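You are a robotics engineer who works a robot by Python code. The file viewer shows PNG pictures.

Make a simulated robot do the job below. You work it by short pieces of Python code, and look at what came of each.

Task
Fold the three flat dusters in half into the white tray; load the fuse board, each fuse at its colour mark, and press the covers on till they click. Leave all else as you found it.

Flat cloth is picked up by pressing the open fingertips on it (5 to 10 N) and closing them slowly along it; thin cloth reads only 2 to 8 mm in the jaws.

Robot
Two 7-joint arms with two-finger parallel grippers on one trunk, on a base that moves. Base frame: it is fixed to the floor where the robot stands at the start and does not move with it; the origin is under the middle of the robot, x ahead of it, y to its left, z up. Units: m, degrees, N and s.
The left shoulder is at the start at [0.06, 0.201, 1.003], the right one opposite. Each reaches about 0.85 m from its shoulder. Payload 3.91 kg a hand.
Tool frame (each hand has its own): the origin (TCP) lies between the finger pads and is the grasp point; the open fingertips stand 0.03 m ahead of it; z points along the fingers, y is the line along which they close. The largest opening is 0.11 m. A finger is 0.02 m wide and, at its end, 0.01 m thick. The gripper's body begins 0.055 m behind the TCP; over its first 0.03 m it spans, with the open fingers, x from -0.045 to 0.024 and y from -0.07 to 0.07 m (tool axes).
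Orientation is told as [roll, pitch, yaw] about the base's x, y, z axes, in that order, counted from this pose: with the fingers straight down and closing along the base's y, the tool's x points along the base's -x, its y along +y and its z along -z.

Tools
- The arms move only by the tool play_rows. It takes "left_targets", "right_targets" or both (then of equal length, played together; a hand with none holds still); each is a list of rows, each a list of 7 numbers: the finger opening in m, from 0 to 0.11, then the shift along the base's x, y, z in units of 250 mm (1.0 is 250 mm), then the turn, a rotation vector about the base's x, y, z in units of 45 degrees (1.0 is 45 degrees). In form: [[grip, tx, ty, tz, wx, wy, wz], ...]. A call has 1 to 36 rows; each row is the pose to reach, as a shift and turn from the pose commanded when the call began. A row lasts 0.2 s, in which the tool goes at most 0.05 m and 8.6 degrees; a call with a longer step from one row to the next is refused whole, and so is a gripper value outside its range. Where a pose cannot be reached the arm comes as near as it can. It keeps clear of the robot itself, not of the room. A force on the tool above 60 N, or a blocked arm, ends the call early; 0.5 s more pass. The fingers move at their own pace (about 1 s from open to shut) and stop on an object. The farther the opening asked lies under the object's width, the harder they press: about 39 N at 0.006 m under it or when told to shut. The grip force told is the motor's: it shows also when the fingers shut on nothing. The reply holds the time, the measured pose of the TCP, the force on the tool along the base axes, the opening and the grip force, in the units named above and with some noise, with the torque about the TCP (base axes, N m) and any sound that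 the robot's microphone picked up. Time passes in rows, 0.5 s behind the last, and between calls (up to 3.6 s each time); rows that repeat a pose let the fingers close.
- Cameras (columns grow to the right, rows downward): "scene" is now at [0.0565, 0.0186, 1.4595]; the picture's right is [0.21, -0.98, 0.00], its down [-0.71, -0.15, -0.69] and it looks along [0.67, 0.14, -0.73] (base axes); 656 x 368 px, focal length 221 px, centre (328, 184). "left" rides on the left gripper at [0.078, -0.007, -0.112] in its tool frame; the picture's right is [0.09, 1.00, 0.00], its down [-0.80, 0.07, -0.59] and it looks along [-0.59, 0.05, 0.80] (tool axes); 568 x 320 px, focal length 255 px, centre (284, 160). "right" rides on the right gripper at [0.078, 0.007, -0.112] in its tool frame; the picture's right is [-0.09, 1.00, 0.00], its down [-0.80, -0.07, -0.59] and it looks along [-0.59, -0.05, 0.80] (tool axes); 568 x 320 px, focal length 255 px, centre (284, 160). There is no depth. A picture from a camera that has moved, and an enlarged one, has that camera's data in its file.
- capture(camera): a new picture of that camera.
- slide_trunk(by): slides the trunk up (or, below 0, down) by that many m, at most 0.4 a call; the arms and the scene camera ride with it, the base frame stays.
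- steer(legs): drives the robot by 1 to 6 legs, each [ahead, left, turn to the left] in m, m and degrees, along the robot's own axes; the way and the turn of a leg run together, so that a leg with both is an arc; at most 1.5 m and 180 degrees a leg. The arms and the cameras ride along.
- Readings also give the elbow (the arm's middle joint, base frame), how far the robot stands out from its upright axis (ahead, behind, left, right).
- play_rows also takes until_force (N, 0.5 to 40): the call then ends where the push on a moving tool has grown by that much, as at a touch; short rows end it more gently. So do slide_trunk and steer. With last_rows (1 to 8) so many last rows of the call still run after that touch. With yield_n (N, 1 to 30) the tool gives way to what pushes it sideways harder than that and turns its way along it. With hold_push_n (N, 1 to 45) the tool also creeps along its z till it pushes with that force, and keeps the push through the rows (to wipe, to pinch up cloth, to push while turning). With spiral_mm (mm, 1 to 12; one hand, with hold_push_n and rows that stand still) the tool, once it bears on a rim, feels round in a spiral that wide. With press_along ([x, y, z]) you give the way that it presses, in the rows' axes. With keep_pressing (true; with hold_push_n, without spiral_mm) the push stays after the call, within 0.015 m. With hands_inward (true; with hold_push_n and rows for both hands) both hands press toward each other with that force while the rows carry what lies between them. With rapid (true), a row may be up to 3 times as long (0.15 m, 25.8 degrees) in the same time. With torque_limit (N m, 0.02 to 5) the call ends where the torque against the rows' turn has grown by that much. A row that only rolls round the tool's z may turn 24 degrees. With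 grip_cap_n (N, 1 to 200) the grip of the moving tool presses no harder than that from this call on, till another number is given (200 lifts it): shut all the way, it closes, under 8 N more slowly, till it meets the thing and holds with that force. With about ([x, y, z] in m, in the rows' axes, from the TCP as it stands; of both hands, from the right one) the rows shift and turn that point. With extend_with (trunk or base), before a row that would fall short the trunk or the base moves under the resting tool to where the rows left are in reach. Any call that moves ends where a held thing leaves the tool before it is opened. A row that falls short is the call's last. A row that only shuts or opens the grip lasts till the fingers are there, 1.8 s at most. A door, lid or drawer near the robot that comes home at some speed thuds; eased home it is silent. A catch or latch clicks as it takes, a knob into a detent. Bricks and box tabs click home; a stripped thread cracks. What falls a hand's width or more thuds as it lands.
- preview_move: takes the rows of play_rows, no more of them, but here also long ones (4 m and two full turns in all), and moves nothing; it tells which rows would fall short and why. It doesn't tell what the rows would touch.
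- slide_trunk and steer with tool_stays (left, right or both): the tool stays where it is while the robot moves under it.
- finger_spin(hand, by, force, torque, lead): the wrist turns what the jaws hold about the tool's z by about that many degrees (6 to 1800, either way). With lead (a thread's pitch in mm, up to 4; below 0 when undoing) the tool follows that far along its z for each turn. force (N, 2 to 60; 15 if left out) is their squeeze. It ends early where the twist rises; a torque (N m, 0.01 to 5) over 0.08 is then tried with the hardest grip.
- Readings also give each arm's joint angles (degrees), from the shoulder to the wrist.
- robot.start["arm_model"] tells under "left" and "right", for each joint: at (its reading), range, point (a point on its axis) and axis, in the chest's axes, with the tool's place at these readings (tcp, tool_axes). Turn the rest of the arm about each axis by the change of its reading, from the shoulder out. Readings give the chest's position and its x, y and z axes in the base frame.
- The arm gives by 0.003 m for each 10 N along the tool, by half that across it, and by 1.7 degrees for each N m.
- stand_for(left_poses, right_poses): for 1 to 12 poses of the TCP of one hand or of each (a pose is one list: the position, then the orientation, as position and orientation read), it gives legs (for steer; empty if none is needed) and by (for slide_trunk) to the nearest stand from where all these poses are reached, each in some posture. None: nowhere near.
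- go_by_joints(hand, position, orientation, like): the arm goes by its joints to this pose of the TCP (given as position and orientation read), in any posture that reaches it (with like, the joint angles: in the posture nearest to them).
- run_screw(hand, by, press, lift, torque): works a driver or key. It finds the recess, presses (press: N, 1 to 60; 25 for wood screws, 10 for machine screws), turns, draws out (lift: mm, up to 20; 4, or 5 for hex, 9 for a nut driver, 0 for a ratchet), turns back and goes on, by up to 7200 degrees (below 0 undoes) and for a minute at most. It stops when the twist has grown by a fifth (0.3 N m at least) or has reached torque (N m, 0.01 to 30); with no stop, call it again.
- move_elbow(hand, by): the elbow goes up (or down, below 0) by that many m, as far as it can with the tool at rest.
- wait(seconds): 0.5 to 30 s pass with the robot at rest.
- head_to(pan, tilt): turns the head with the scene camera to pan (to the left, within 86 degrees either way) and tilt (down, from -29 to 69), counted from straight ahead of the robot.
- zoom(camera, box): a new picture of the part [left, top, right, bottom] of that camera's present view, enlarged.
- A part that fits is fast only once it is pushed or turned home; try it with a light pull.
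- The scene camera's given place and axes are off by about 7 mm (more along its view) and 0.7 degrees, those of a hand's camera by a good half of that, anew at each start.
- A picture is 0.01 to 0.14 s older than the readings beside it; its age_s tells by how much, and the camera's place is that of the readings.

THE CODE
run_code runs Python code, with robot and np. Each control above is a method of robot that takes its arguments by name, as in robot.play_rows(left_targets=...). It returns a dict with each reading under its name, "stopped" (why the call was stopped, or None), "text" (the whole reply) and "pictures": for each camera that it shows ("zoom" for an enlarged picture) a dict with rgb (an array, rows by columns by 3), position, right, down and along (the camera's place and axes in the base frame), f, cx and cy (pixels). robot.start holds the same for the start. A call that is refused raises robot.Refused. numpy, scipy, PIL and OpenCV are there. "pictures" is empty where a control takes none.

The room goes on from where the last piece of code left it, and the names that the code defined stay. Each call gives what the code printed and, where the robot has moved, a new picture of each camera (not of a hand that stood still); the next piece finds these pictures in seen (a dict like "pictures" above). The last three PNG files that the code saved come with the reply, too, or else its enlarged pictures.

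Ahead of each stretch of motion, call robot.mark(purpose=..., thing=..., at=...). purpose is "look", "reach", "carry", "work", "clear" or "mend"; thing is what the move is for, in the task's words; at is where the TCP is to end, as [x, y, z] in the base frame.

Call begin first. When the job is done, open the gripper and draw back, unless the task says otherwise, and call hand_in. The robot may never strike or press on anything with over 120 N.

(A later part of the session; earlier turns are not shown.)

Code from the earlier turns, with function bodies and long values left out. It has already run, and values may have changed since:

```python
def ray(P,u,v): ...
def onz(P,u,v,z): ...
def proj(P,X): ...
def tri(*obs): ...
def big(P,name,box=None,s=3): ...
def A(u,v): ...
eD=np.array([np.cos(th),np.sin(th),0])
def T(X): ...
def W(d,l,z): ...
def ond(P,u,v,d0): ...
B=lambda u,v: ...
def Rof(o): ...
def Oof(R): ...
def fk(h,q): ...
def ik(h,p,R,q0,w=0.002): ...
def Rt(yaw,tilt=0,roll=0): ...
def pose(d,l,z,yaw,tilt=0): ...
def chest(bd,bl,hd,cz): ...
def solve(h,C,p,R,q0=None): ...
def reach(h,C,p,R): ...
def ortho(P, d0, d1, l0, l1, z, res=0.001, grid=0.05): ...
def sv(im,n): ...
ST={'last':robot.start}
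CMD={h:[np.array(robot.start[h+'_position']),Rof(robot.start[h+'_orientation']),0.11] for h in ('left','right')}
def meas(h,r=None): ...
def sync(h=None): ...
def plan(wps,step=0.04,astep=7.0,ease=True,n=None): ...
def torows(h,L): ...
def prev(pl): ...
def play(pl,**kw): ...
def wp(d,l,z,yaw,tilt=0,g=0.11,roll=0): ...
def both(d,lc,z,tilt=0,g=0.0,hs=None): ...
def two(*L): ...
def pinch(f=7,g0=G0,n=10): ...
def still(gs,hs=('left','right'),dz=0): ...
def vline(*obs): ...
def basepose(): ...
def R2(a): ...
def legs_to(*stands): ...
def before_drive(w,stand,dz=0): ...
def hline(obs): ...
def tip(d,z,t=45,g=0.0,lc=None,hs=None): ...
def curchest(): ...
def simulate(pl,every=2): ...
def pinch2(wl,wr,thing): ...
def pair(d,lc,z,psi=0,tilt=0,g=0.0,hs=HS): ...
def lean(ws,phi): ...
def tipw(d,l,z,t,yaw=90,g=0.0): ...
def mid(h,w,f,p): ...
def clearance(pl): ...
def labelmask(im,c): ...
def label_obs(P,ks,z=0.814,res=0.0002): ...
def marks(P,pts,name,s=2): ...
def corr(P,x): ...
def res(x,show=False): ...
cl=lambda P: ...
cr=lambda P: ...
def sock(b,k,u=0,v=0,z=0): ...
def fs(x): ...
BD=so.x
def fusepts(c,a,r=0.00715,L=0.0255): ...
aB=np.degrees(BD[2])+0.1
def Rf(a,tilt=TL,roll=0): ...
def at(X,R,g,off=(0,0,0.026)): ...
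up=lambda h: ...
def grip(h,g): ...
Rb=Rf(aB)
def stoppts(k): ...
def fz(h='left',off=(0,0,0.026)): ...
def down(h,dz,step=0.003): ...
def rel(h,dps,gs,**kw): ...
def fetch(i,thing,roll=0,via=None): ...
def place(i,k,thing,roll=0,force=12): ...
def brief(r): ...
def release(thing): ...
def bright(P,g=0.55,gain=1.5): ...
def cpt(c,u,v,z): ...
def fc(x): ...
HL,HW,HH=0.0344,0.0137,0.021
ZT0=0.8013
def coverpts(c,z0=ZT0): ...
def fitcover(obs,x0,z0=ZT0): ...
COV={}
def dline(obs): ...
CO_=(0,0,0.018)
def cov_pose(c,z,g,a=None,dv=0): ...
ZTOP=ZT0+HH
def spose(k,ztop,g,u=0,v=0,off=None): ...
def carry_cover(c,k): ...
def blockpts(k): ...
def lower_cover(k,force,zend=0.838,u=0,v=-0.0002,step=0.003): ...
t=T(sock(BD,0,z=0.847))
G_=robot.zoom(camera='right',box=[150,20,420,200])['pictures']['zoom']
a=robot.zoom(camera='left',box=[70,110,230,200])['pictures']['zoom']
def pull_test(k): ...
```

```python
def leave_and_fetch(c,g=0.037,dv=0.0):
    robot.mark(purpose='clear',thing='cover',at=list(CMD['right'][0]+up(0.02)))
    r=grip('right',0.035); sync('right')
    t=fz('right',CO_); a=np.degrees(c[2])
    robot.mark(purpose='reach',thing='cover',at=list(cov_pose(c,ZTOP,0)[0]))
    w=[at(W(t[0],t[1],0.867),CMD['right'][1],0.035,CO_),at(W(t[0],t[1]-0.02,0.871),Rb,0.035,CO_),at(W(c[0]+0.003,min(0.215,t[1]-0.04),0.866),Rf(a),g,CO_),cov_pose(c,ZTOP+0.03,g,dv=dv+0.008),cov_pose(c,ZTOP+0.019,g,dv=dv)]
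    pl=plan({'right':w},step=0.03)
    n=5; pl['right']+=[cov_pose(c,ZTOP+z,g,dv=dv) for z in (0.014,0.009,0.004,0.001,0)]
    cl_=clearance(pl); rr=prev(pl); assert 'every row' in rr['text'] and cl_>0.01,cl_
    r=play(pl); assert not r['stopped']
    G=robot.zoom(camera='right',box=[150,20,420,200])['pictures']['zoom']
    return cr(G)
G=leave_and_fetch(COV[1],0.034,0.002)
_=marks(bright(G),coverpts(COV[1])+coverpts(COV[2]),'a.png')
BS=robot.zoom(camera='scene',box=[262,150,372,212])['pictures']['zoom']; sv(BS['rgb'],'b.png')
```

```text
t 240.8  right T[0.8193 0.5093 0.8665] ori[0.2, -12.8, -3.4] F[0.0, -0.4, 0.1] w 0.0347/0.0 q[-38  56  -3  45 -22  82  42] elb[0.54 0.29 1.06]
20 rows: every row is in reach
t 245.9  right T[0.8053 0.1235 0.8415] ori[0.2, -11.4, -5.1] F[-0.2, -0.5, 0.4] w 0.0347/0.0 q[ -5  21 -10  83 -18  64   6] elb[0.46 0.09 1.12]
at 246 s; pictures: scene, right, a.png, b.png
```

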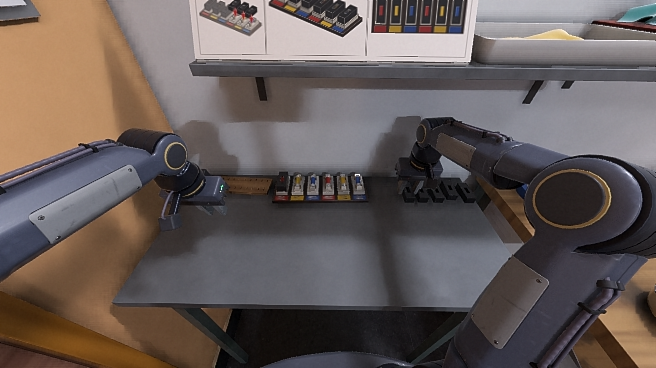

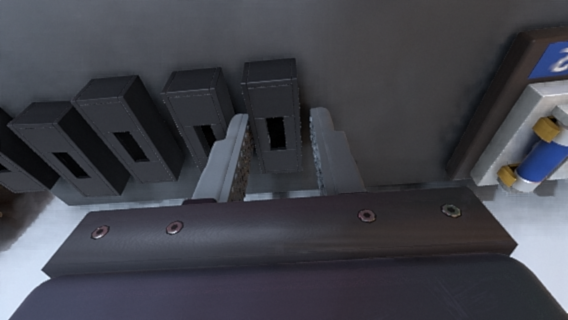

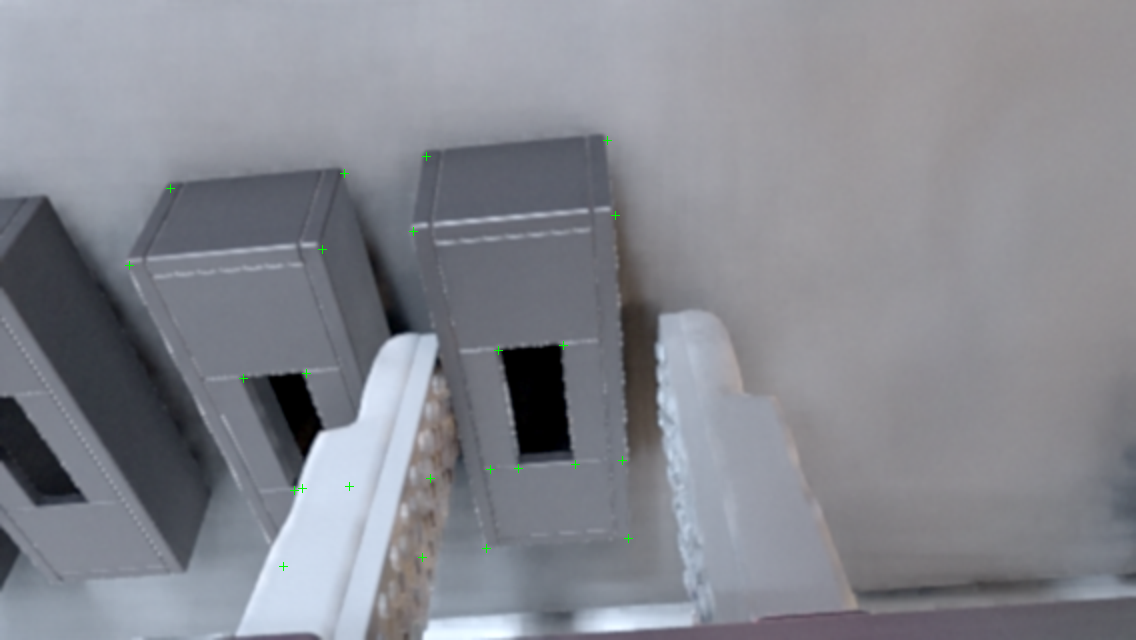

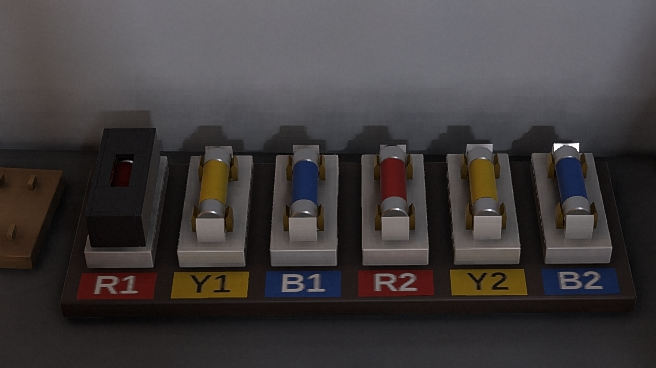

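```python
from scipy.ndimage import map_coordinates,gaussian_filter
def edgefit(P,c0,z0=ZT0,rng=0.002):
    g=gaussian_filter(np.log(P['rgb'].astype(float).mean(2)+8),0.8)
    E=[((-HL,-HW*.8,0),(-HL,HW*.8,0),2.0),((-HL,-HW,HH),(-HL*0.1,-HW,HH),1.0),((-HL,HW,HH),(-HL*0.1,HW,HH),1.0),((-HL,-HW,0.002),(-HL,-HW,HH),0.7),((-HL,HW,0.002),(-HL,HW,HH),0.7),((-.013,-.003,HH),(-.013,.003,HH),1.0),((HL*0.4,HW,HH),(HL,HW,HH),0.7),((HL*0.4,-HW,HH),(HL,-HW,HH),0.7)]
    def sc_(c):
        tot=0
        for a,b,w in E:
            A=proj(P,cpt(c,a[0],a[1],z0+a[2]))-.5;B=proj(P,cpt(c,b[0],b[1],z0+b[2]))-.5
            n=np.array([A[1]-B[1],B[0]-A[0]]); n/=np.linalg.norm(n); S=A+np.linspace(0,1,20)[:,None]*(B-A)
            f=lambda Q:map_coordinates(g,[Q[:,1],Q[:,0]],order=1,mode='nearest')
            tot+=w*np.sqrt(abs(np.mean(f(S+n)-f(S-n)))+1e-4)
        return tot
    best=max(((sc_(c0+np.array([a,b,y])),a,b,y) for a in np.arange(-rng,rng+1e-6,0.0004) for b in np.arange(-rng,rng+1e-6,0.0004) for y in (-0.015,0,0.015)))
    c1=c0+np.array(best[1:])
    best=max(((sc_(c1+np.array([a,b,y])),a,b,y) for a in np.arange(-3e-4,3.1e-4,1e-4) for b in np.arange(-3e-4,3.1e-4,1e-4) for y in (-0.008,-0.004,0,0.004,0.008)))
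    c2=c1+np.array(best[1:]); print('fit shift mm',((c2-c0)[:2]*1000).round(1),'deg',round(np.degrees(c2[2]-c0[2]),2)); return c2
HAND={}
def grip_cover(c,G):
    c=edgefit(G,np.array(c)); im=marks(bright(G),coverpts(c),None,1)
    p,R_=meas('right'); o=R_.T@(cpt(c,0,0,ZTOP)-p)
    dp=R_[:,1]*o[1]*0.8
    r=rel('right',[dp,dp],[CMD['right'][2]-0.004,0.0]); assert 0.024<r['right_gripper_width']<0.029
    p,R_=meas('right'); o=R_.T@(cpt(c,0,0,ZTOP)-p); HAND['off']=(o[0],0.0002,o[2]); HAND['tilt']=np.degrees(np.arcsin(R_[2,0]*-1)) if False else np.degrees(np.arccos(-R_[2,2]))
    HAND['c']=c; print('in hand',o,HAND['tilt'])
    return im
def hpose(X,a,g=0): return at(X,Rf(a,HAND['tilt']),g,HAND['off'])
def carry_cover(k):
    c=HAND['c']; a=np.degrees(c[2]); t=fz('right',HAND['off'])
    robot.mark(purpose='carry',thing='cover',at=list(hpose(sock(BD,k,z=0.847),aB)[0]))
    w=[hpose(W(t[0],t[1]+0.0005,ZTOP+0.016),a),hpose(W(t[0]+0.002,t[1]+0.014,ZTOP+0.032),a),hpose(W(0.828,max(0.212,t[1]+0.04),0.867),1)]
    if k<5: w+=[hpose(sock(BD,k,v=-0.02,z=0.871),aB)]
    else: w+=[hpose(sock(BD,k,v=-0.02,z=0.8705),aB)]
    w+=[hpose(sock(BD,k,z=0.8675),aB)]
    pl=plan({'right':w},step=0.028); cl_=clearance(pl); rr=prev(pl); assert 'every row' in rr['text'] and cl_>0.01,cl_
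    r=play(pl); assert not r['stopped']
    G=cr(robot.zoom(camera='right',box=[150,20,420,200])['pictures']['zoom'])
    t=fz('right',HAND['off']); print('hover',t-T(sock(BD,k,z=0.8675)))
    return marks(bright(G,0.7,1.3),coverpts([t[0],t[1],np.radians(aB)],t[2]-HH)+sum([stoppts(j) for j in range(k+1,6)],[])+sum([blockpts(j) for j in range(6)],[]),None,2)
im1=grip_cover(COV[1],G); sv(im1,'b.png')
sv(carry_cover(1),'a.png')
```

```text
fit shift mm [-0.7  0.2] deg 0.63
t 246.5  right T[0.8051 0.1226 0.8418] ori[0.2, -11.3, -5.1] F[0.0, -0.4, 0.2] w 0.0269/39.4 q[ -5  21 -10  83 -18  64   6] elb[0.46 0.09 1.12]
in hand [ 0.0003 -0.0012  0.0198] 11.30174676890388
15 rows: every row is in reach
t 250.5  right T[0.8215 0.4629 0.8886] ori[-0.1, -10.6, -2.8] F[0.1, -0.3, 0.1] w 0.0265/39.0 q[-35  51  -4  47 -20  84  37] elb[0.54 0.26 1.08]
hover [-0.0009  0.0001  0.0016]
at 251 s; pictures: scene, right, b.png, a.png
```

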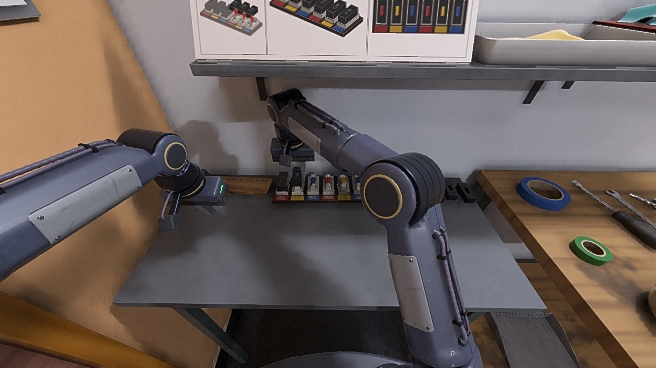

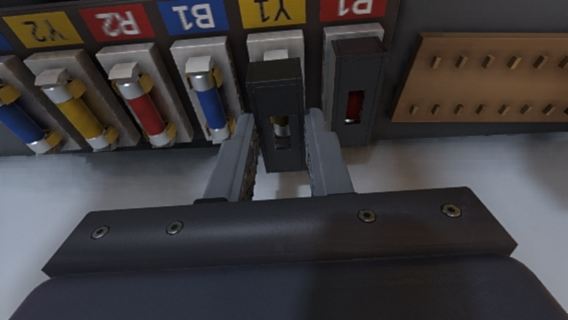

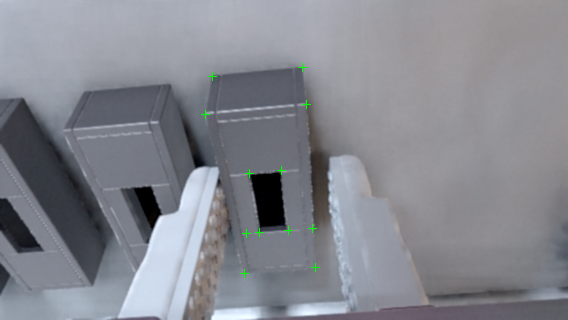

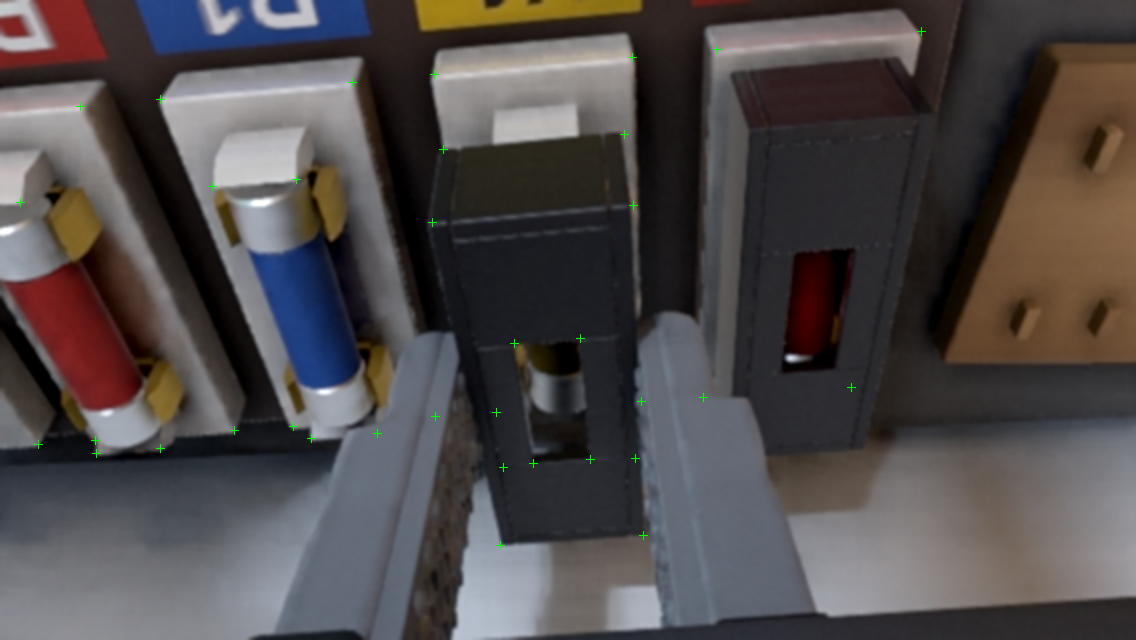

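```python
def press_cover(k,u=-0.0003,v=-0.0002):
    robot.mark(purpose='work',thing='cover',at=list(hpose(sock(BD,k,z=0.847),aB)[0]))
    sync('right'); z0=fz('right',HAND['off'])[2]; zend=0.8505; n=int(np.ceil((z0-zend)/0.0035))
    r=play({'right':[hpose(sock(BD,k,u,v,z0-(z0-zend)*(i+1)/n),aB) for i in range(n)]},until_force=8)
    e=fz('right',HAND['off'])-T(sock(BD,k,z=0.847)); print('over clips',e)
    if e[2]>0.0055: return False
    p,R_,g=CMD['right']
    r=play({'right':[(p-up(0.003*(i+1))-eD*0.00015*(i+1),R_,0) for i in range(9)]},until_force=35)
    print('pressed',fz('right',HAND['off'])-T(sock(BD,k,z=0.847)))
    if 'snap' not in r['text'] and 'click' not in r['text']: return False
    return pull_test(k)
def pull_test(k):
    r=ST['last']; F=np.array(r['right_force'])-np.array([0,-0.3,0.2]); z0=fz('right',CO_)[2]
    dp=np.r_[F[:2]/4500,(F[2]+3.0)/2300]
    r=rel('right',[dp/2,dp],[0,0])
    dz=fz('right',CO_)[2]-z0; print('pull',r['right_force'],'rose',round(dz,4))
    return r['right_force'][2]<-1.2 and dz<0.0012
ok=press_cover(1); print(ok)
if ok:
    G=leave_and_fetch(COV[2],0.036,0.001)
    _=marks(bright(G),coverpts(COV[2])+coverpts(COV[3]),'a.png')
BS=robot.zoom(camera='scene',box=[262,150,372,212])['pictures']['zoom']; sv(BS['rgb'],'b.png')
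```

```text
t 252.0  right T[0.8222 0.4624 0.8702] ori[-0.1, -11.0, -3.3] F[-0.2, 0.6, 0.0] w 0.0265/39.4 q[-35  50  -4  51 -21  80  38] elb[0.54 0.26 1.08]
over clips [ 0.     -0.0004  0.0037]
t 254.3 STOP  right T[0.8218 0.4626 0.8676] ori[0.2, -12.0, -3.4] F[-4.1, -0.4, 0.7] w 0.0269/39.4 q[-35  50  -4  53 -21  78  38] elb[0.54 0.26 1.08]
  >> heard: snap | stopped in row 9 (right hand): the force on the tool changed by as much as was asked; the commanded pose now lies on the row's line, as far along as the tool got
pressed [-0.0001 -0.0001  0.0012]
t 254.7  right T[0.8217 0.4626 0.8675] ori[0.2, -12.1, -3.4] F[0.8, 0.5, -1.1] w 0.0269/38.9 q[-35  50  -4  53 -21  78  39] elb[0.54 0.26 1.08]
pull [0.8, 0.5, -1.1] rose -0.0001
False
at 255 s; pictures: scene, right, b.png
```

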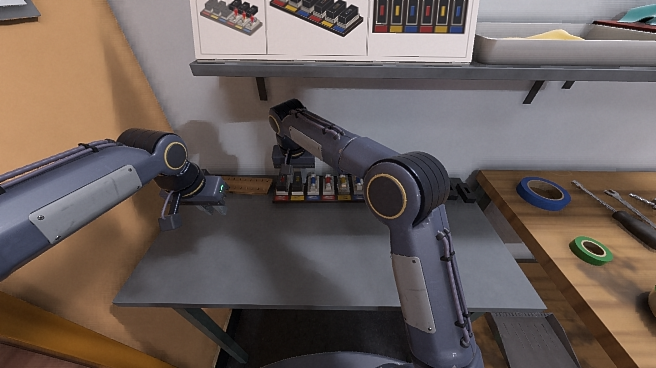

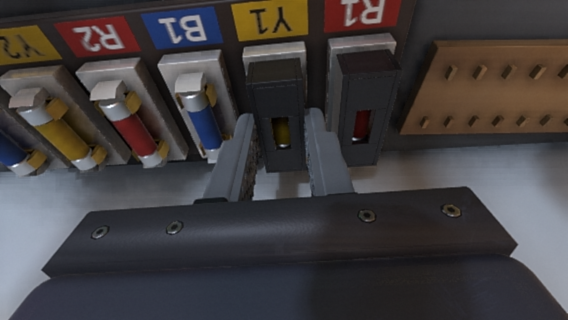

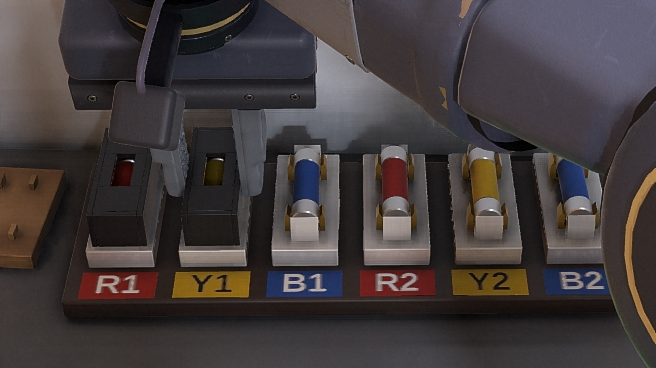

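```python
r=robot.capture(camera='right'); print(r.get('right_force'),r.get('right_position'))
r=robot.wait(seconds=0.5); brief(r); print(fz('right',HAND['off'])-T(sock(BD,1,z=0.847)))
def pull_test(k):
    r=ST['last']; F=np.array(r['right_force'])-np.array([0,-0.3,0.2]); z0=fz('right',CO_)[2]
    dp=np.r_[F[:2]/4500,(F[2]+3.5)/2100]
    r=rel('right',[dp/2,dp,dp],[0,0,0])
    dz=fz('right',CO_)[2]-z0; print('pull',r['right_force'],'rose',round(dz,4))
    return r['right_force'][2]<-1.2 and dz<0.0012
if r['right_force'][2]<-1.5:
    G=leave_and_fetch(COV[2],0.036,0.001)
    _=marks(bright(G),coverpts(COV[2])+coverpts(COV[3]),'a.png')
```

```text
None None
t 255.2  right T[0.8217 0.4626 0.8675] ori[0.1, -12.1, -3.4] F[2.7, 0.6, -2.0] w 0.0269/39.0 q[-35  50  -4  53 -21  78  39] elb[0.54 0.26 1.08]
[-0.0002 -0.0001  0.0011]
t 256.1  right T[0.8209 0.4625 0.8689] ori[0.1, -11.0, -3.4] F[-0.1, -0.3, 0.4] w 0.0347/0.1 q[-35  50  -4  52 -20  80  38] elb[0.54 0.26 1.08]
20 rows: every row is in reach
t 261.2  right T[0.8067 0.0823 0.8394] ori[-0.2, -12.3, -5.3] F[-0.2, -0.6, 0.4] w 0.0347/0.1 q[ -1  20 -12  82 -16  62   0] elb[0.46 0.08 1.12]
at 261 s; pictures: scene, right, a.png
```

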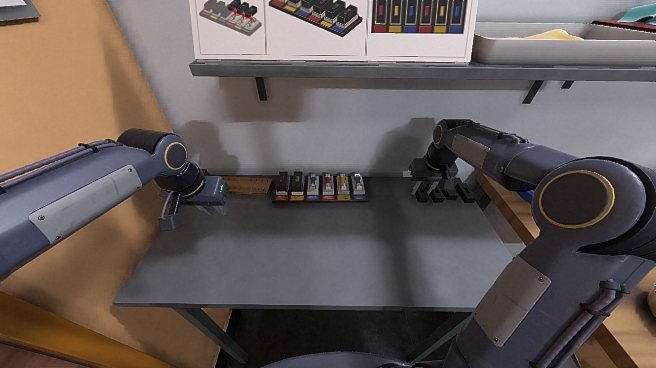

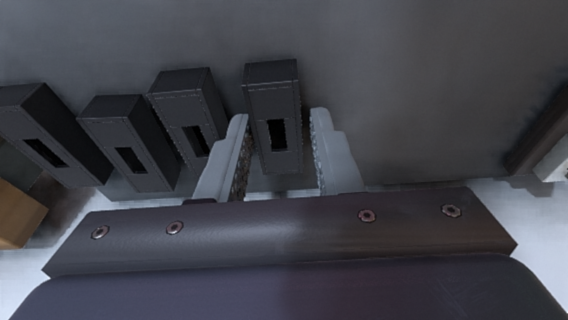

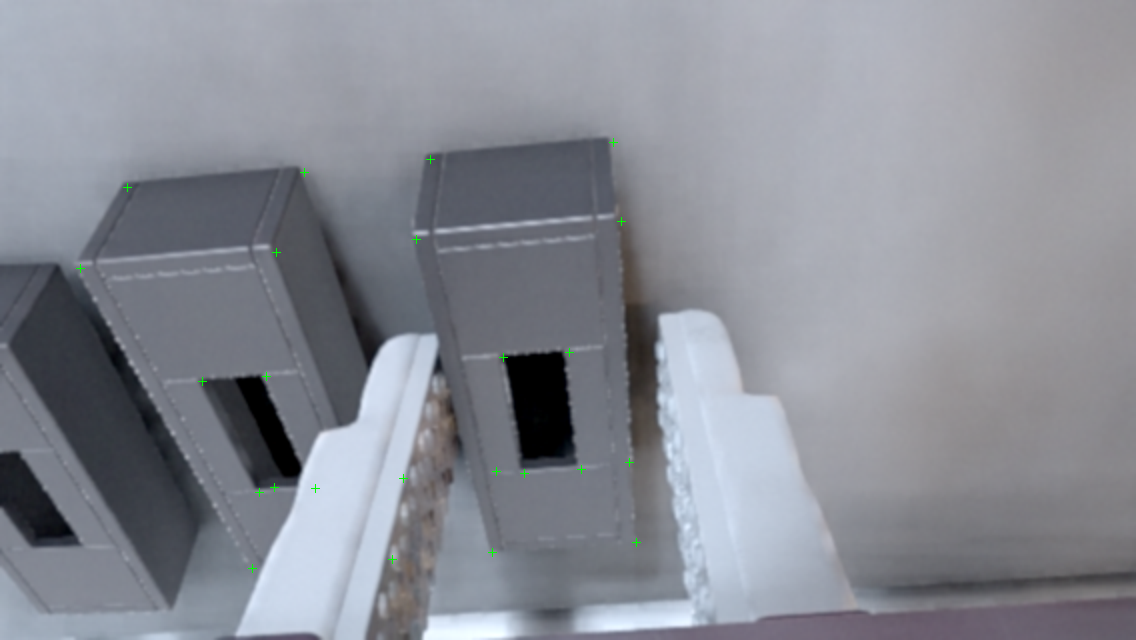

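```python
W3=cr(robot.zoom(camera='right',box=[0,60,230,200])['pictures']['zoom'])
COV[3]=edgefit(G,COV[3]); COV[4]=edgefit(W3,np.array([0.8224,-0.0126,-0.03]),rng=0.0024); COV[5]=edgefit(W3,np.array([0.8105,-0.061,0.0]),rng=0.0024)
print(COV[3],COV[4],COV[5])
_=marks(bright(W3),coverpts(COV[3])+coverpts(COV[4])+coverpts(COV[5]),'c.png')
im1=grip_cover(COV[2],G)
sv(carry_cover(2),'a.png')
```

```text
fit shift mm [-0.7 -0.8] deg 0.0
fit shift mm [-0.7  0.1] deg -1.32
fit shift mm [-0.5  1.1] deg -0.63
[ 0.81    0.0333 -0.0073] [ 0.8217 -0.0125 -0.053 ] [ 0.81   -0.0599 -0.011 ]
fit shift mm [-0.7 -0.3] deg 0.23
t 262.0  right T[0.8065 0.0812 0.8397] ori[-0.2, -12.2, -5.3] F[-0.1, -0.5, 0.6] w 0.0269/38.8 q[ -1  20 -12  82 -16  62   0] elb[0.46 0.08 1.12]
in hand [ 0.0002 -0.0005  0.0178] 12.201614386667062
14 rows: every row is in reach
t 265.8  right T[0.824  0.4157 0.8844] ori[0.0, -12.3, -3.3] F[-0.1, -0.5, -0.1] w 0.0269/39.3 q[-32  44  -6  58 -21  78  35] elb[0.53 0.23 1.1 ]
hover [ 0.0002 -0.0001 -0.0005]
at 266 s; pictures: scene, right, c.png, a.png
```

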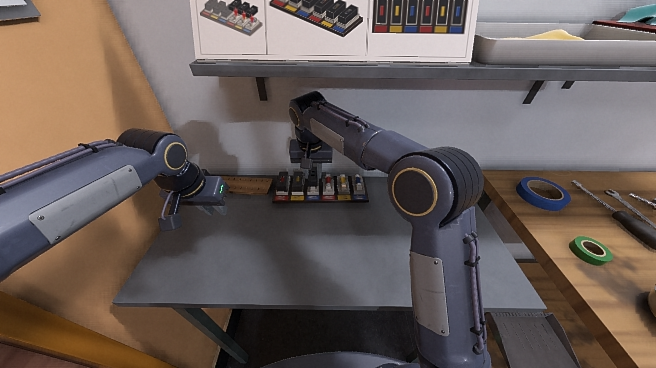

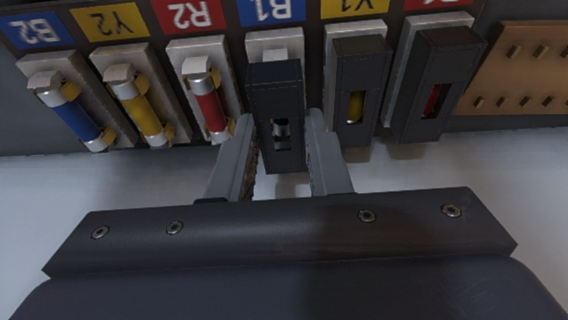

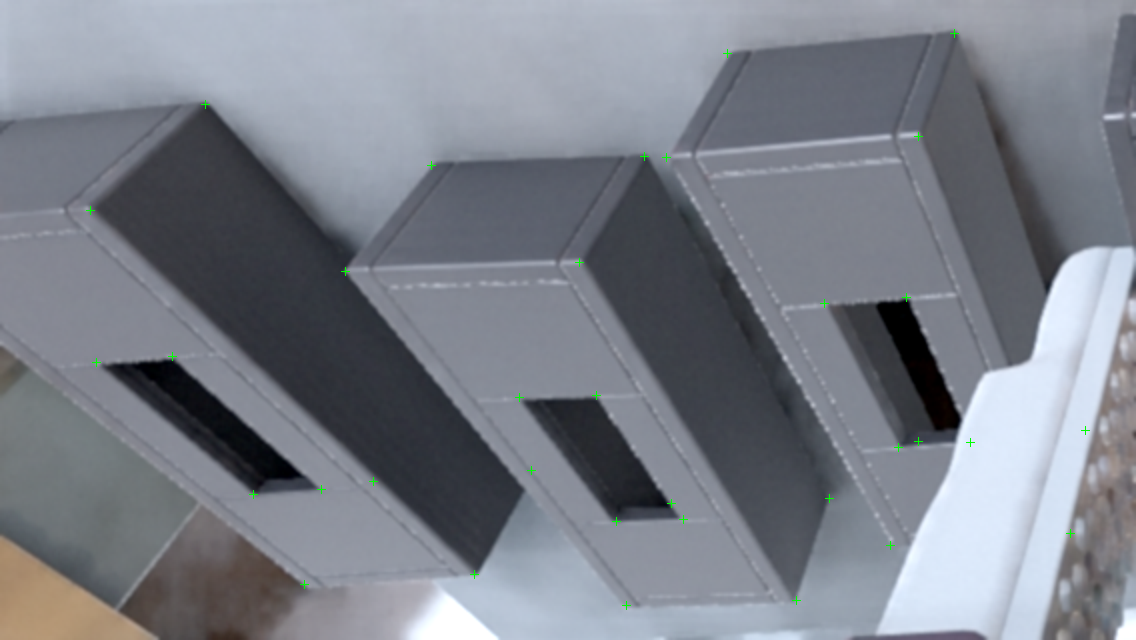

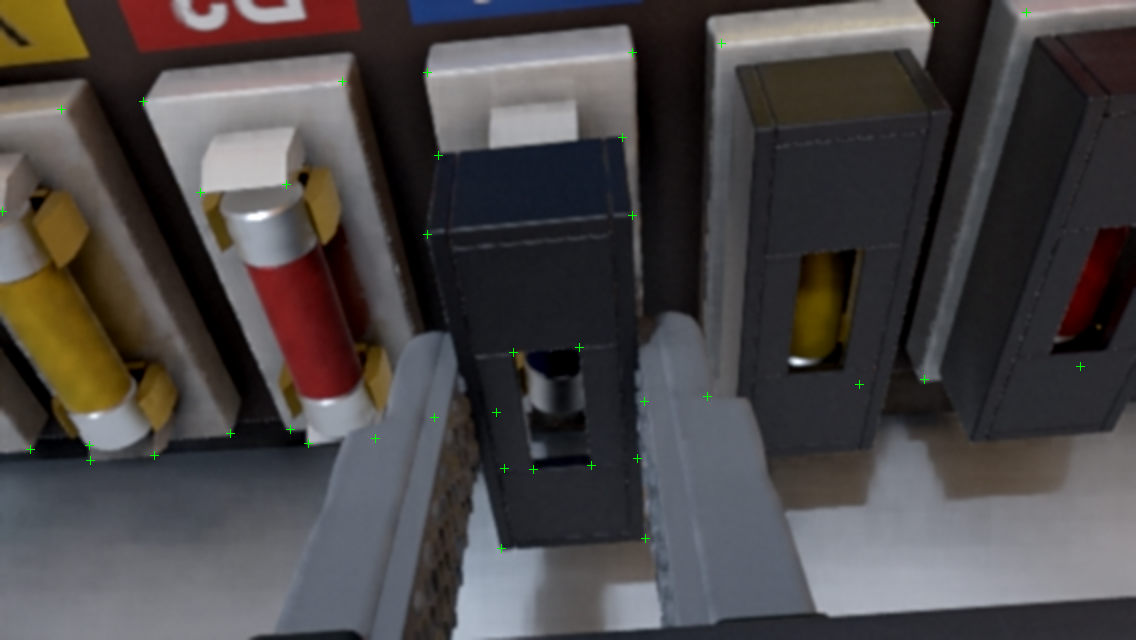

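```python
ok=press_cover(2,u=-0.0003,v=0.0); print(ok)
if ok:
    G=leave_and_fetch(COV[3],0.036,0.0005)
    im1=grip_cover(COV[3],G); sv(im1,'b.png')
    sv(carry_cover(3),'a.png')
```

```text
t 267.2  right T[0.8234 0.4153 0.8677] ori[0.0, -12.3, -3.3] F[0.1, -0.1, 0.0] w 0.0269/39.1 q[-32  44  -6  61 -21  75  35] elb[0.53 0.23 1.1 ]
over clips [-0.0004 -0.0006  0.0033]
t 269.4 STOP  right T[0.823  0.4157 0.8653] ori[0.2, -13.4, -3.3] F[-2.9, -0.2, 2.7] w 0.0269/39.1 q[-32  43  -6  62 -21  73  36] elb[0.52 0.23 1.1 ]
  >> heard: snap | stopped in row 9 (right hand): the force on the tool changed by as much as was asked; the commanded pose now lies on the row's line, as far along as the tool got
pressed [-0.0004 -0.0001  0.001 ]
t 270.1  right T[0.8233 0.4157 0.8654] ori[0.1, -13.0, -3.2] F[1.7, 1.3, -5.7] w 0.0269/39.4 q[-32  43  -6  62 -21  74  36] elb[0.52 0.23 1.1 ]
pull [1.7, 1.3, -5.7] rose 0.0001
True
t 271.8  right T[0.823  0.4151 0.8657] ori[0.1, -13.1, -3.2] F[-0.2, -0.4, 0.2] w 0.0347/0.1 q[-32  43  -6  62 -21  73  36] elb[0.52 0.23 1.1 ]
20 rows: every row is in reach
t 276.6  right T[0.8057 0.0347 0.8422] ori[-0.1, -11.2, -5.2] F[-0.1, -0.5, 0.2] w 0.0347/0.1 q[  4  21 -13  78 -14  65  -8] elb[0.46 0.07 1.12]
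fit shift mm [0.  0.1] deg 0.63
t 277.5  right T[0.8055 0.0347 0.8424] ori[-0.1, -11.1, -5.7] F[0.7, -0.4, 2.7] w 0.0269/39.3 q[  4  21 -14  78 -14  65  -7] elb[0.46 0.07 1.12]
in hand [-0.0005 -0.0011  0.0206] 11.100444791964174
14 rows: every row is in reach
t 281.3  right T[0.8239 0.3695 0.8894] ori[-0.1, -10.5, -3.1] F[0.0, -0.5, 0.0] w 0.0265/39.3 q[-29  40  -6  61 -20  78  30] elb[0.52 0.2  1.1 ]
hover [-0.0007  0.0006  0.0018]
at 281 s; pictures: scene, right, b.png, a.png
```

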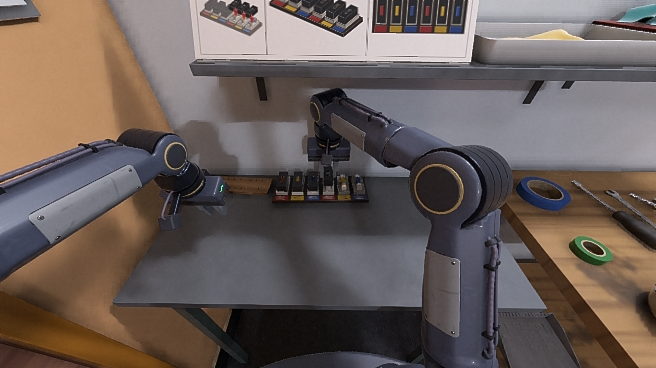

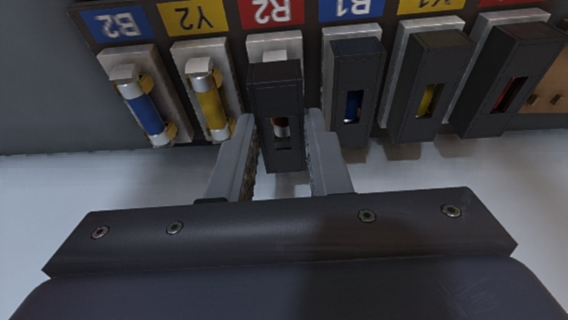

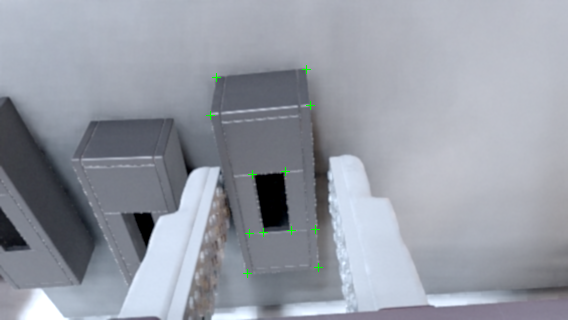

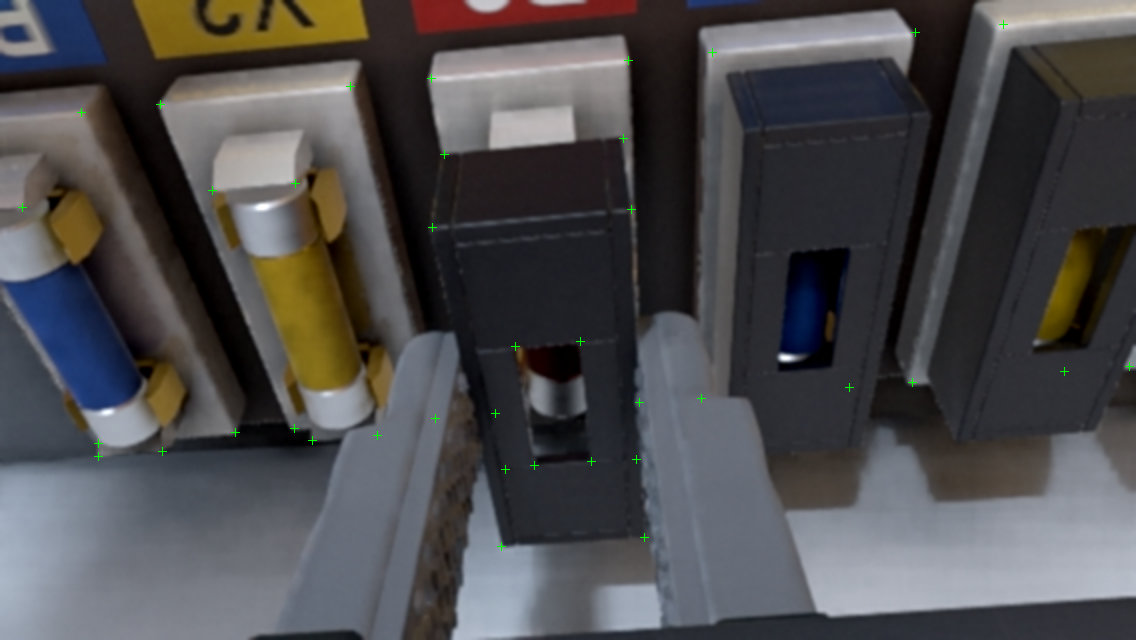

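```python
ok=press_cover(3,u=-0.0003,v=0.0); print(ok)
if ok:
    G=leave_and_fetch(COV[4],0.036,0.0005)
    im1=grip_cover(COV[4],G); sv(im1,'b.png')
    sv(carry_cover(4),'a.png')
```

```text
t 283.1  right T[0.8238 0.3688 0.8708] ori[-0.1, -10.9, -3.1] F[-0.1, -0.4, 0.2] w 0.0265/39.1 q[-29  40  -7  65 -20  75  31] elb[0.52 0.2  1.1 ]
over clips [-0.0007 -0.0001  0.0037]
t 285.3 STOP  right T[0.8235 0.3686 0.8682] ori[0.2, -11.8, -3.2] F[-0.2, -1.2, 0.6] w 0.0269/39.0 q[-29  39  -7  66 -20  73  31] elb[0.52 0.2  1.11]
  >> heard: snap | stopped in row 9 (right hand): the force on the tool changed by as much as was asked; the commanded pose now lies on the row's line, as far along as the tool got
pressed [-0.0007 -0.0002  0.0012]
t 285.9  right T[0.8239 0.3686 0.8684] ori[0.2, -11.2, -3.2] F[-0.6, 0.5, -3.4] w 0.0269/39.1 q[-29  39  -7  66 -20  74  31] elb[0.52 0.2  1.1 ]
pull [-0.6, 0.5, -3.4] rose 0.0002
True
t 287.0  right T[0.8237 0.3684 0.8695] ori[0.2, -11.2, -3.2] F[-0.2, -0.3, 0.2] w 0.0347/0.0 q[-29  39  -7  65 -20  74  31] elb[0.52 0.2  1.1 ]
20 rows: every row is in reach
t 291.9  right T[ 0.8171 -0.011   0.8403] ori[-0.1, -11.8, -8.2] F[0.1, -0.5, 0.1] w 0.0347/0.0 q[  9  23 -14  72 -11  66 -12] elb[0.48 0.06 1.11]
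fit shift mm [ 0.1 -0.5] deg -0.23
t 292.8  right T[ 0.8174 -0.0124  0.8404] ori[0.0, -11.7, -8.2] F[0.0, -0.1, 2.2] w 0.0269/39.1 q[  9  23 -14  72 -11  66 -12] elb[0.48 0.06 1.11]
in hand [-0.0007 -0.0004  0.0186] 11.700000000000008
14 rows: every row is in reach
t 296.8  right T[0.8252 0.3216 0.8856] ori[-0.3, -11.3, -3.5] F[-0.1, -0.3, 0.0] w 0.0269/39.1 q[-26  35  -7  67 -20  75  27] elb[0.51 0.18 1.11]
hover [-0.0009 -0.0005 -0.    ]
at 297 s; pictures: scene, right, b.png, a.png
```

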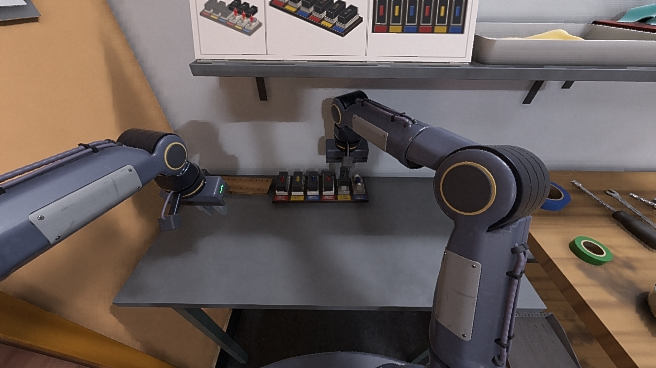

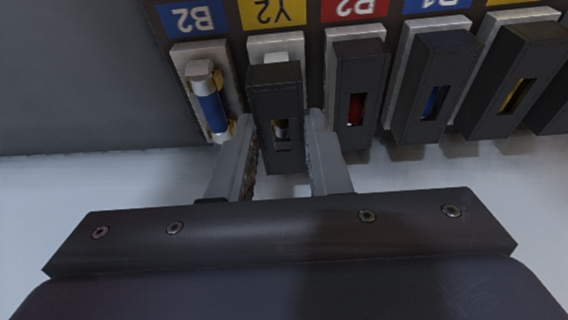

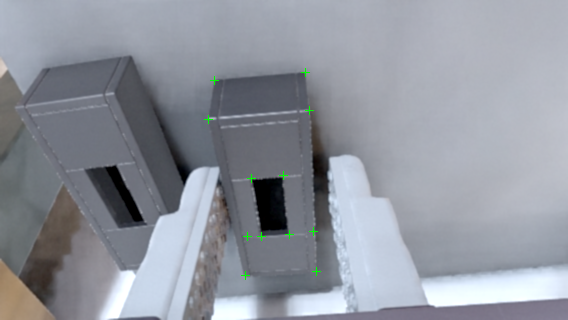

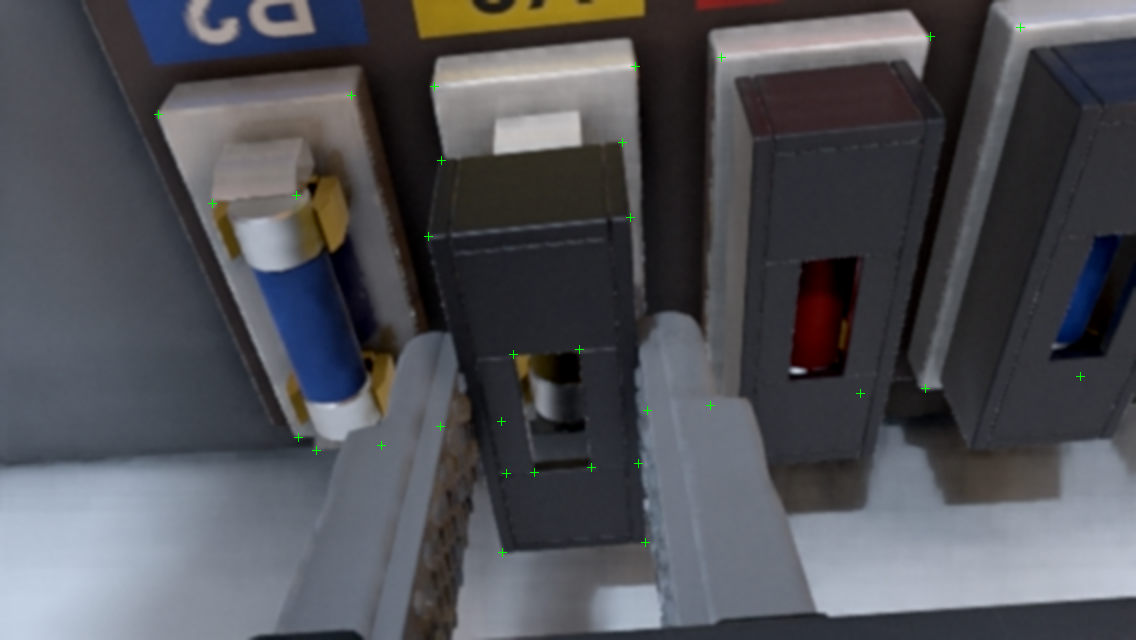

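```python
ok=press_cover(4,u=-0.0003,v=0.0); print(ok)
if ok:
    G=leave_and_fetch(COV[5],0.036,0.0)
    im1=grip_cover(COV[5],G); sv(im1,'b.png')
    sv(carry_cover(5),'a.png')
```

```text
t 298.2  right T[0.8255 0.322  0.8685] ori[0.0, -11.6, -2.9] F[-3.1, -1.3, 1.0] w 0.0269/39.7 q[-25  35  -7  70 -20  72  27] elb[0.51 0.18 1.11]
over clips [-0.0006  0.      0.0034]
t 300.4 STOP  right T[0.8249 0.3216 0.8661] ori[0.1, -12.8, -2.8] F[-5.6, -2.4, 2.0] w 0.0269/39.3 q[-25  34  -8  72 -21  70  27] elb[0.51 0.17 1.11]
  >> heard: snap | stopped in row 9 (right hand): the force on the tool changed by as much as was asked; the commanded pose now lies on the row's line, as far along as the tool got
pressed [-0.0008 -0.0003  0.0011]
t 301.1  right T[0.8251 0.3217 0.8661] ori[0.1, -12.5, -2.8] F[0.1, -1.7, -3.5] w 0.0269/38.8 q[-25  34  -8  71 -20  70  27] elb[0.51 0.17 1.11]
pull [0.1, -1.7, -3.5] rose -0.0
True
t 302.8  right T[0.8248 0.3224 0.8665] ori[0.1, -12.6, -2.8] F[-0.1, -0.5, 0.1] w 0.0347/0.1 q[-25  34  -8  72 -20  70  27] elb[0.51 0.17 1.11]
20 rows: every row is in reach
t 307.6  right T[ 0.8056 -0.0598  0.8416] ori[0.1, -11.3, -6.0] F[-0.3, -0.4, 0.2] w 0.0347/0.1 q[ 15  24 -15  68  -8  68 -22] elb[0.48 0.05 1.1 ]
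fit shift mm [-0.2 -0.7] deg 0.86
t 308.4  right T[ 0.8054 -0.0601  0.8417] ori[0.2, -11.2, -6.0] F[0.4, 0.0, 2.5] w 0.0269/39.1 q[ 15  24 -15  68  -7  69 -22] elb[0.48 0.05 1.1 ]
in hand [-0.0006 -0.0006  0.0199] 11.201762772626267
14 rows: every row is in reach
t 312.4  right T[0.8275 0.2747 0.888 ] ori[-0.2, -10.6, -3.4] F[-0.4, -0.6, 0.0] w 0.0269/39.0 q[-22  32  -8  69 -19  75  21] elb[0.5  0.16 1.12]
hover [-0.0003 -0.0005  0.0011]
at 312 s; pictures: scene, right, b.png, a.png
```

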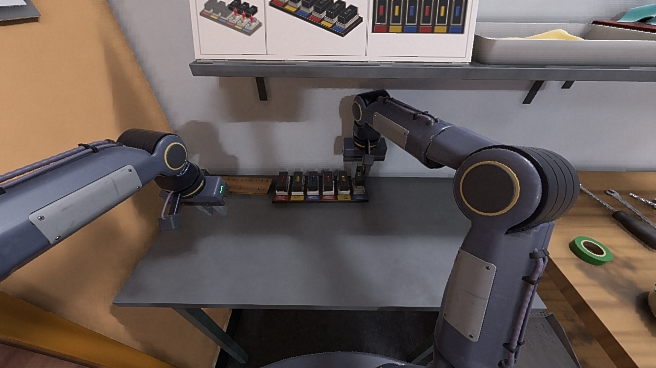

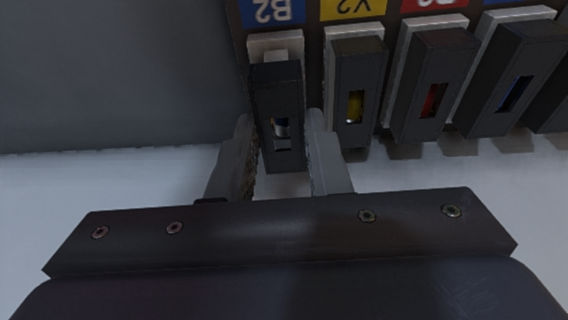

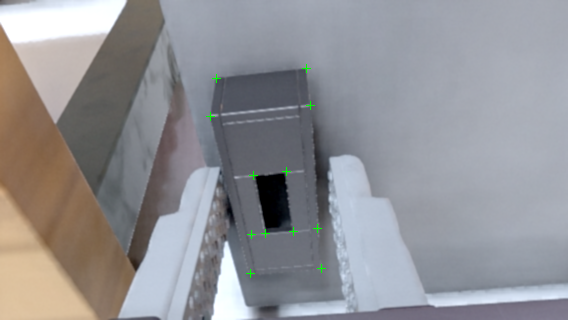

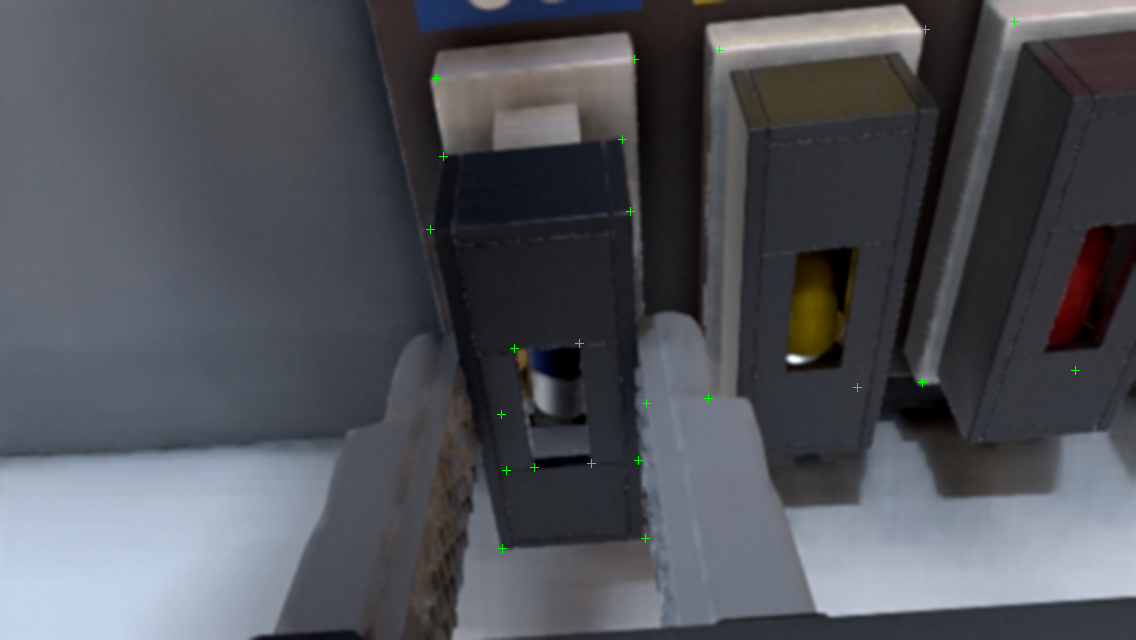

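```python
ok=press_cover(5,u=-0.0006,v=-0.0002); print(ok)
if ok:
    robot.mark(purpose='clear',thing='cover',at=list(W(0.62,0.17,0.91)))
    r=grip('right',0.035); sync('right'); sync('left')
    t=fz('right',CO_); L0=CMD['left']
    wr=[at(W(t[0],t[1],0.869),CMD['right'][1],0.035,CO_),wp(0.78,0.26,0.895,0,13,0.04),wp(0.62,0.17,0.91,0,16,0.08)]
    wl=[(L0[0],L0[1],0.022),wp(0.65,0.64,0.90,0,18,0.04),wp(0.62,0.63,0.91,0,18,0.08)]
    pl=plan({'left':wl,'right':wr},step=0.03); print(clearance(pl)); rr=prev(pl); assert 'every row' in rr['text']
    SHOW=['left','right']; r=play(pl)
    E1=robot.zoom(camera='scene',box=[262,155,382,222])['pictures']['zoom']
    E2=robot.zoom(camera='scene',box=[450,0,656,90])['pictures']['zoom']
    E3=robot.zoom(camera='right',box=[330,110,568,220])['pictures']['zoom']
    big(bright(E1,0.75,1.3),'a.png',None,2); sv(E2['rgb'],'b.png'); sv(bright(E3,0.75,1.3)['rgb'],'c.png')
```

```text
t 314.1  right T[0.8268 0.2743 0.87  ] ori[0.3, -11.1, -3.0] F[0.1, -0.1, 0.1] w 0.0269/39.6 q[-21  31  -8  72 -19  71  21] elb[0.5  0.15 1.12]
over clips [-0.0009 -0.0006  0.0036]
t 316.3 STOP  right T[0.827  0.2746 0.8675] ori[0.3, -11.8, -3.0] F[-4.4, -1.4, 2.6] w 0.0269/39.7 q[-21  31  -8  73 -19  70  22] elb[0.5  0.15 1.12]
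  >> heard: snap | stopped in row 8 (right hand): the force on the tool changed by as much as was asked; the commanded pose now lies on the row's line, as far along as the tool got
pressed [-0.0004 -0.0003  0.0012]
t 317.0  right T[0.8271 0.2746 0.8675] ori[0.2, -11.4, -3.0] F[0.9, -1.1, -3.6] w 0.0269/38.9 q[-21  31  -8  73 -19  70  21] elb[0.5  0.15 1.12]
pull [0.9, -1.1, -3.6] rose -0.0
True
t 318.0  right T[0.8265 0.2744 0.8697] ori[0.2, -11.0, -3.0] F[-0.1, -0.1, 0.3] w 0.0347/0.1 q[-21  31  -8  72 -19  71  21] elb[0.5  0.15 1.12]
0.014
10 rows: every row is in reach
t 320.7  left T[0.62   0.6297 0.9098] ori[-0.2, -17.8, -5.1] F[-0.3, 0.4, 0.0] w 0.0803/0.1 q[-14  -4   1 106 -23  66  13] elb[0.25 0.69 1.14] right T[0.6189 0.1701 0.9097] ori[0.0, -16.0, -5.4] F[-0.1, -0.3, 0.2] w 0.0807/0.2 q[-27 -12  -8 112 -28  73  29] elb[0.29 0.03 1.12]
at 321 s; pictures: scene, right, left, a.png, b.png, c.png
```

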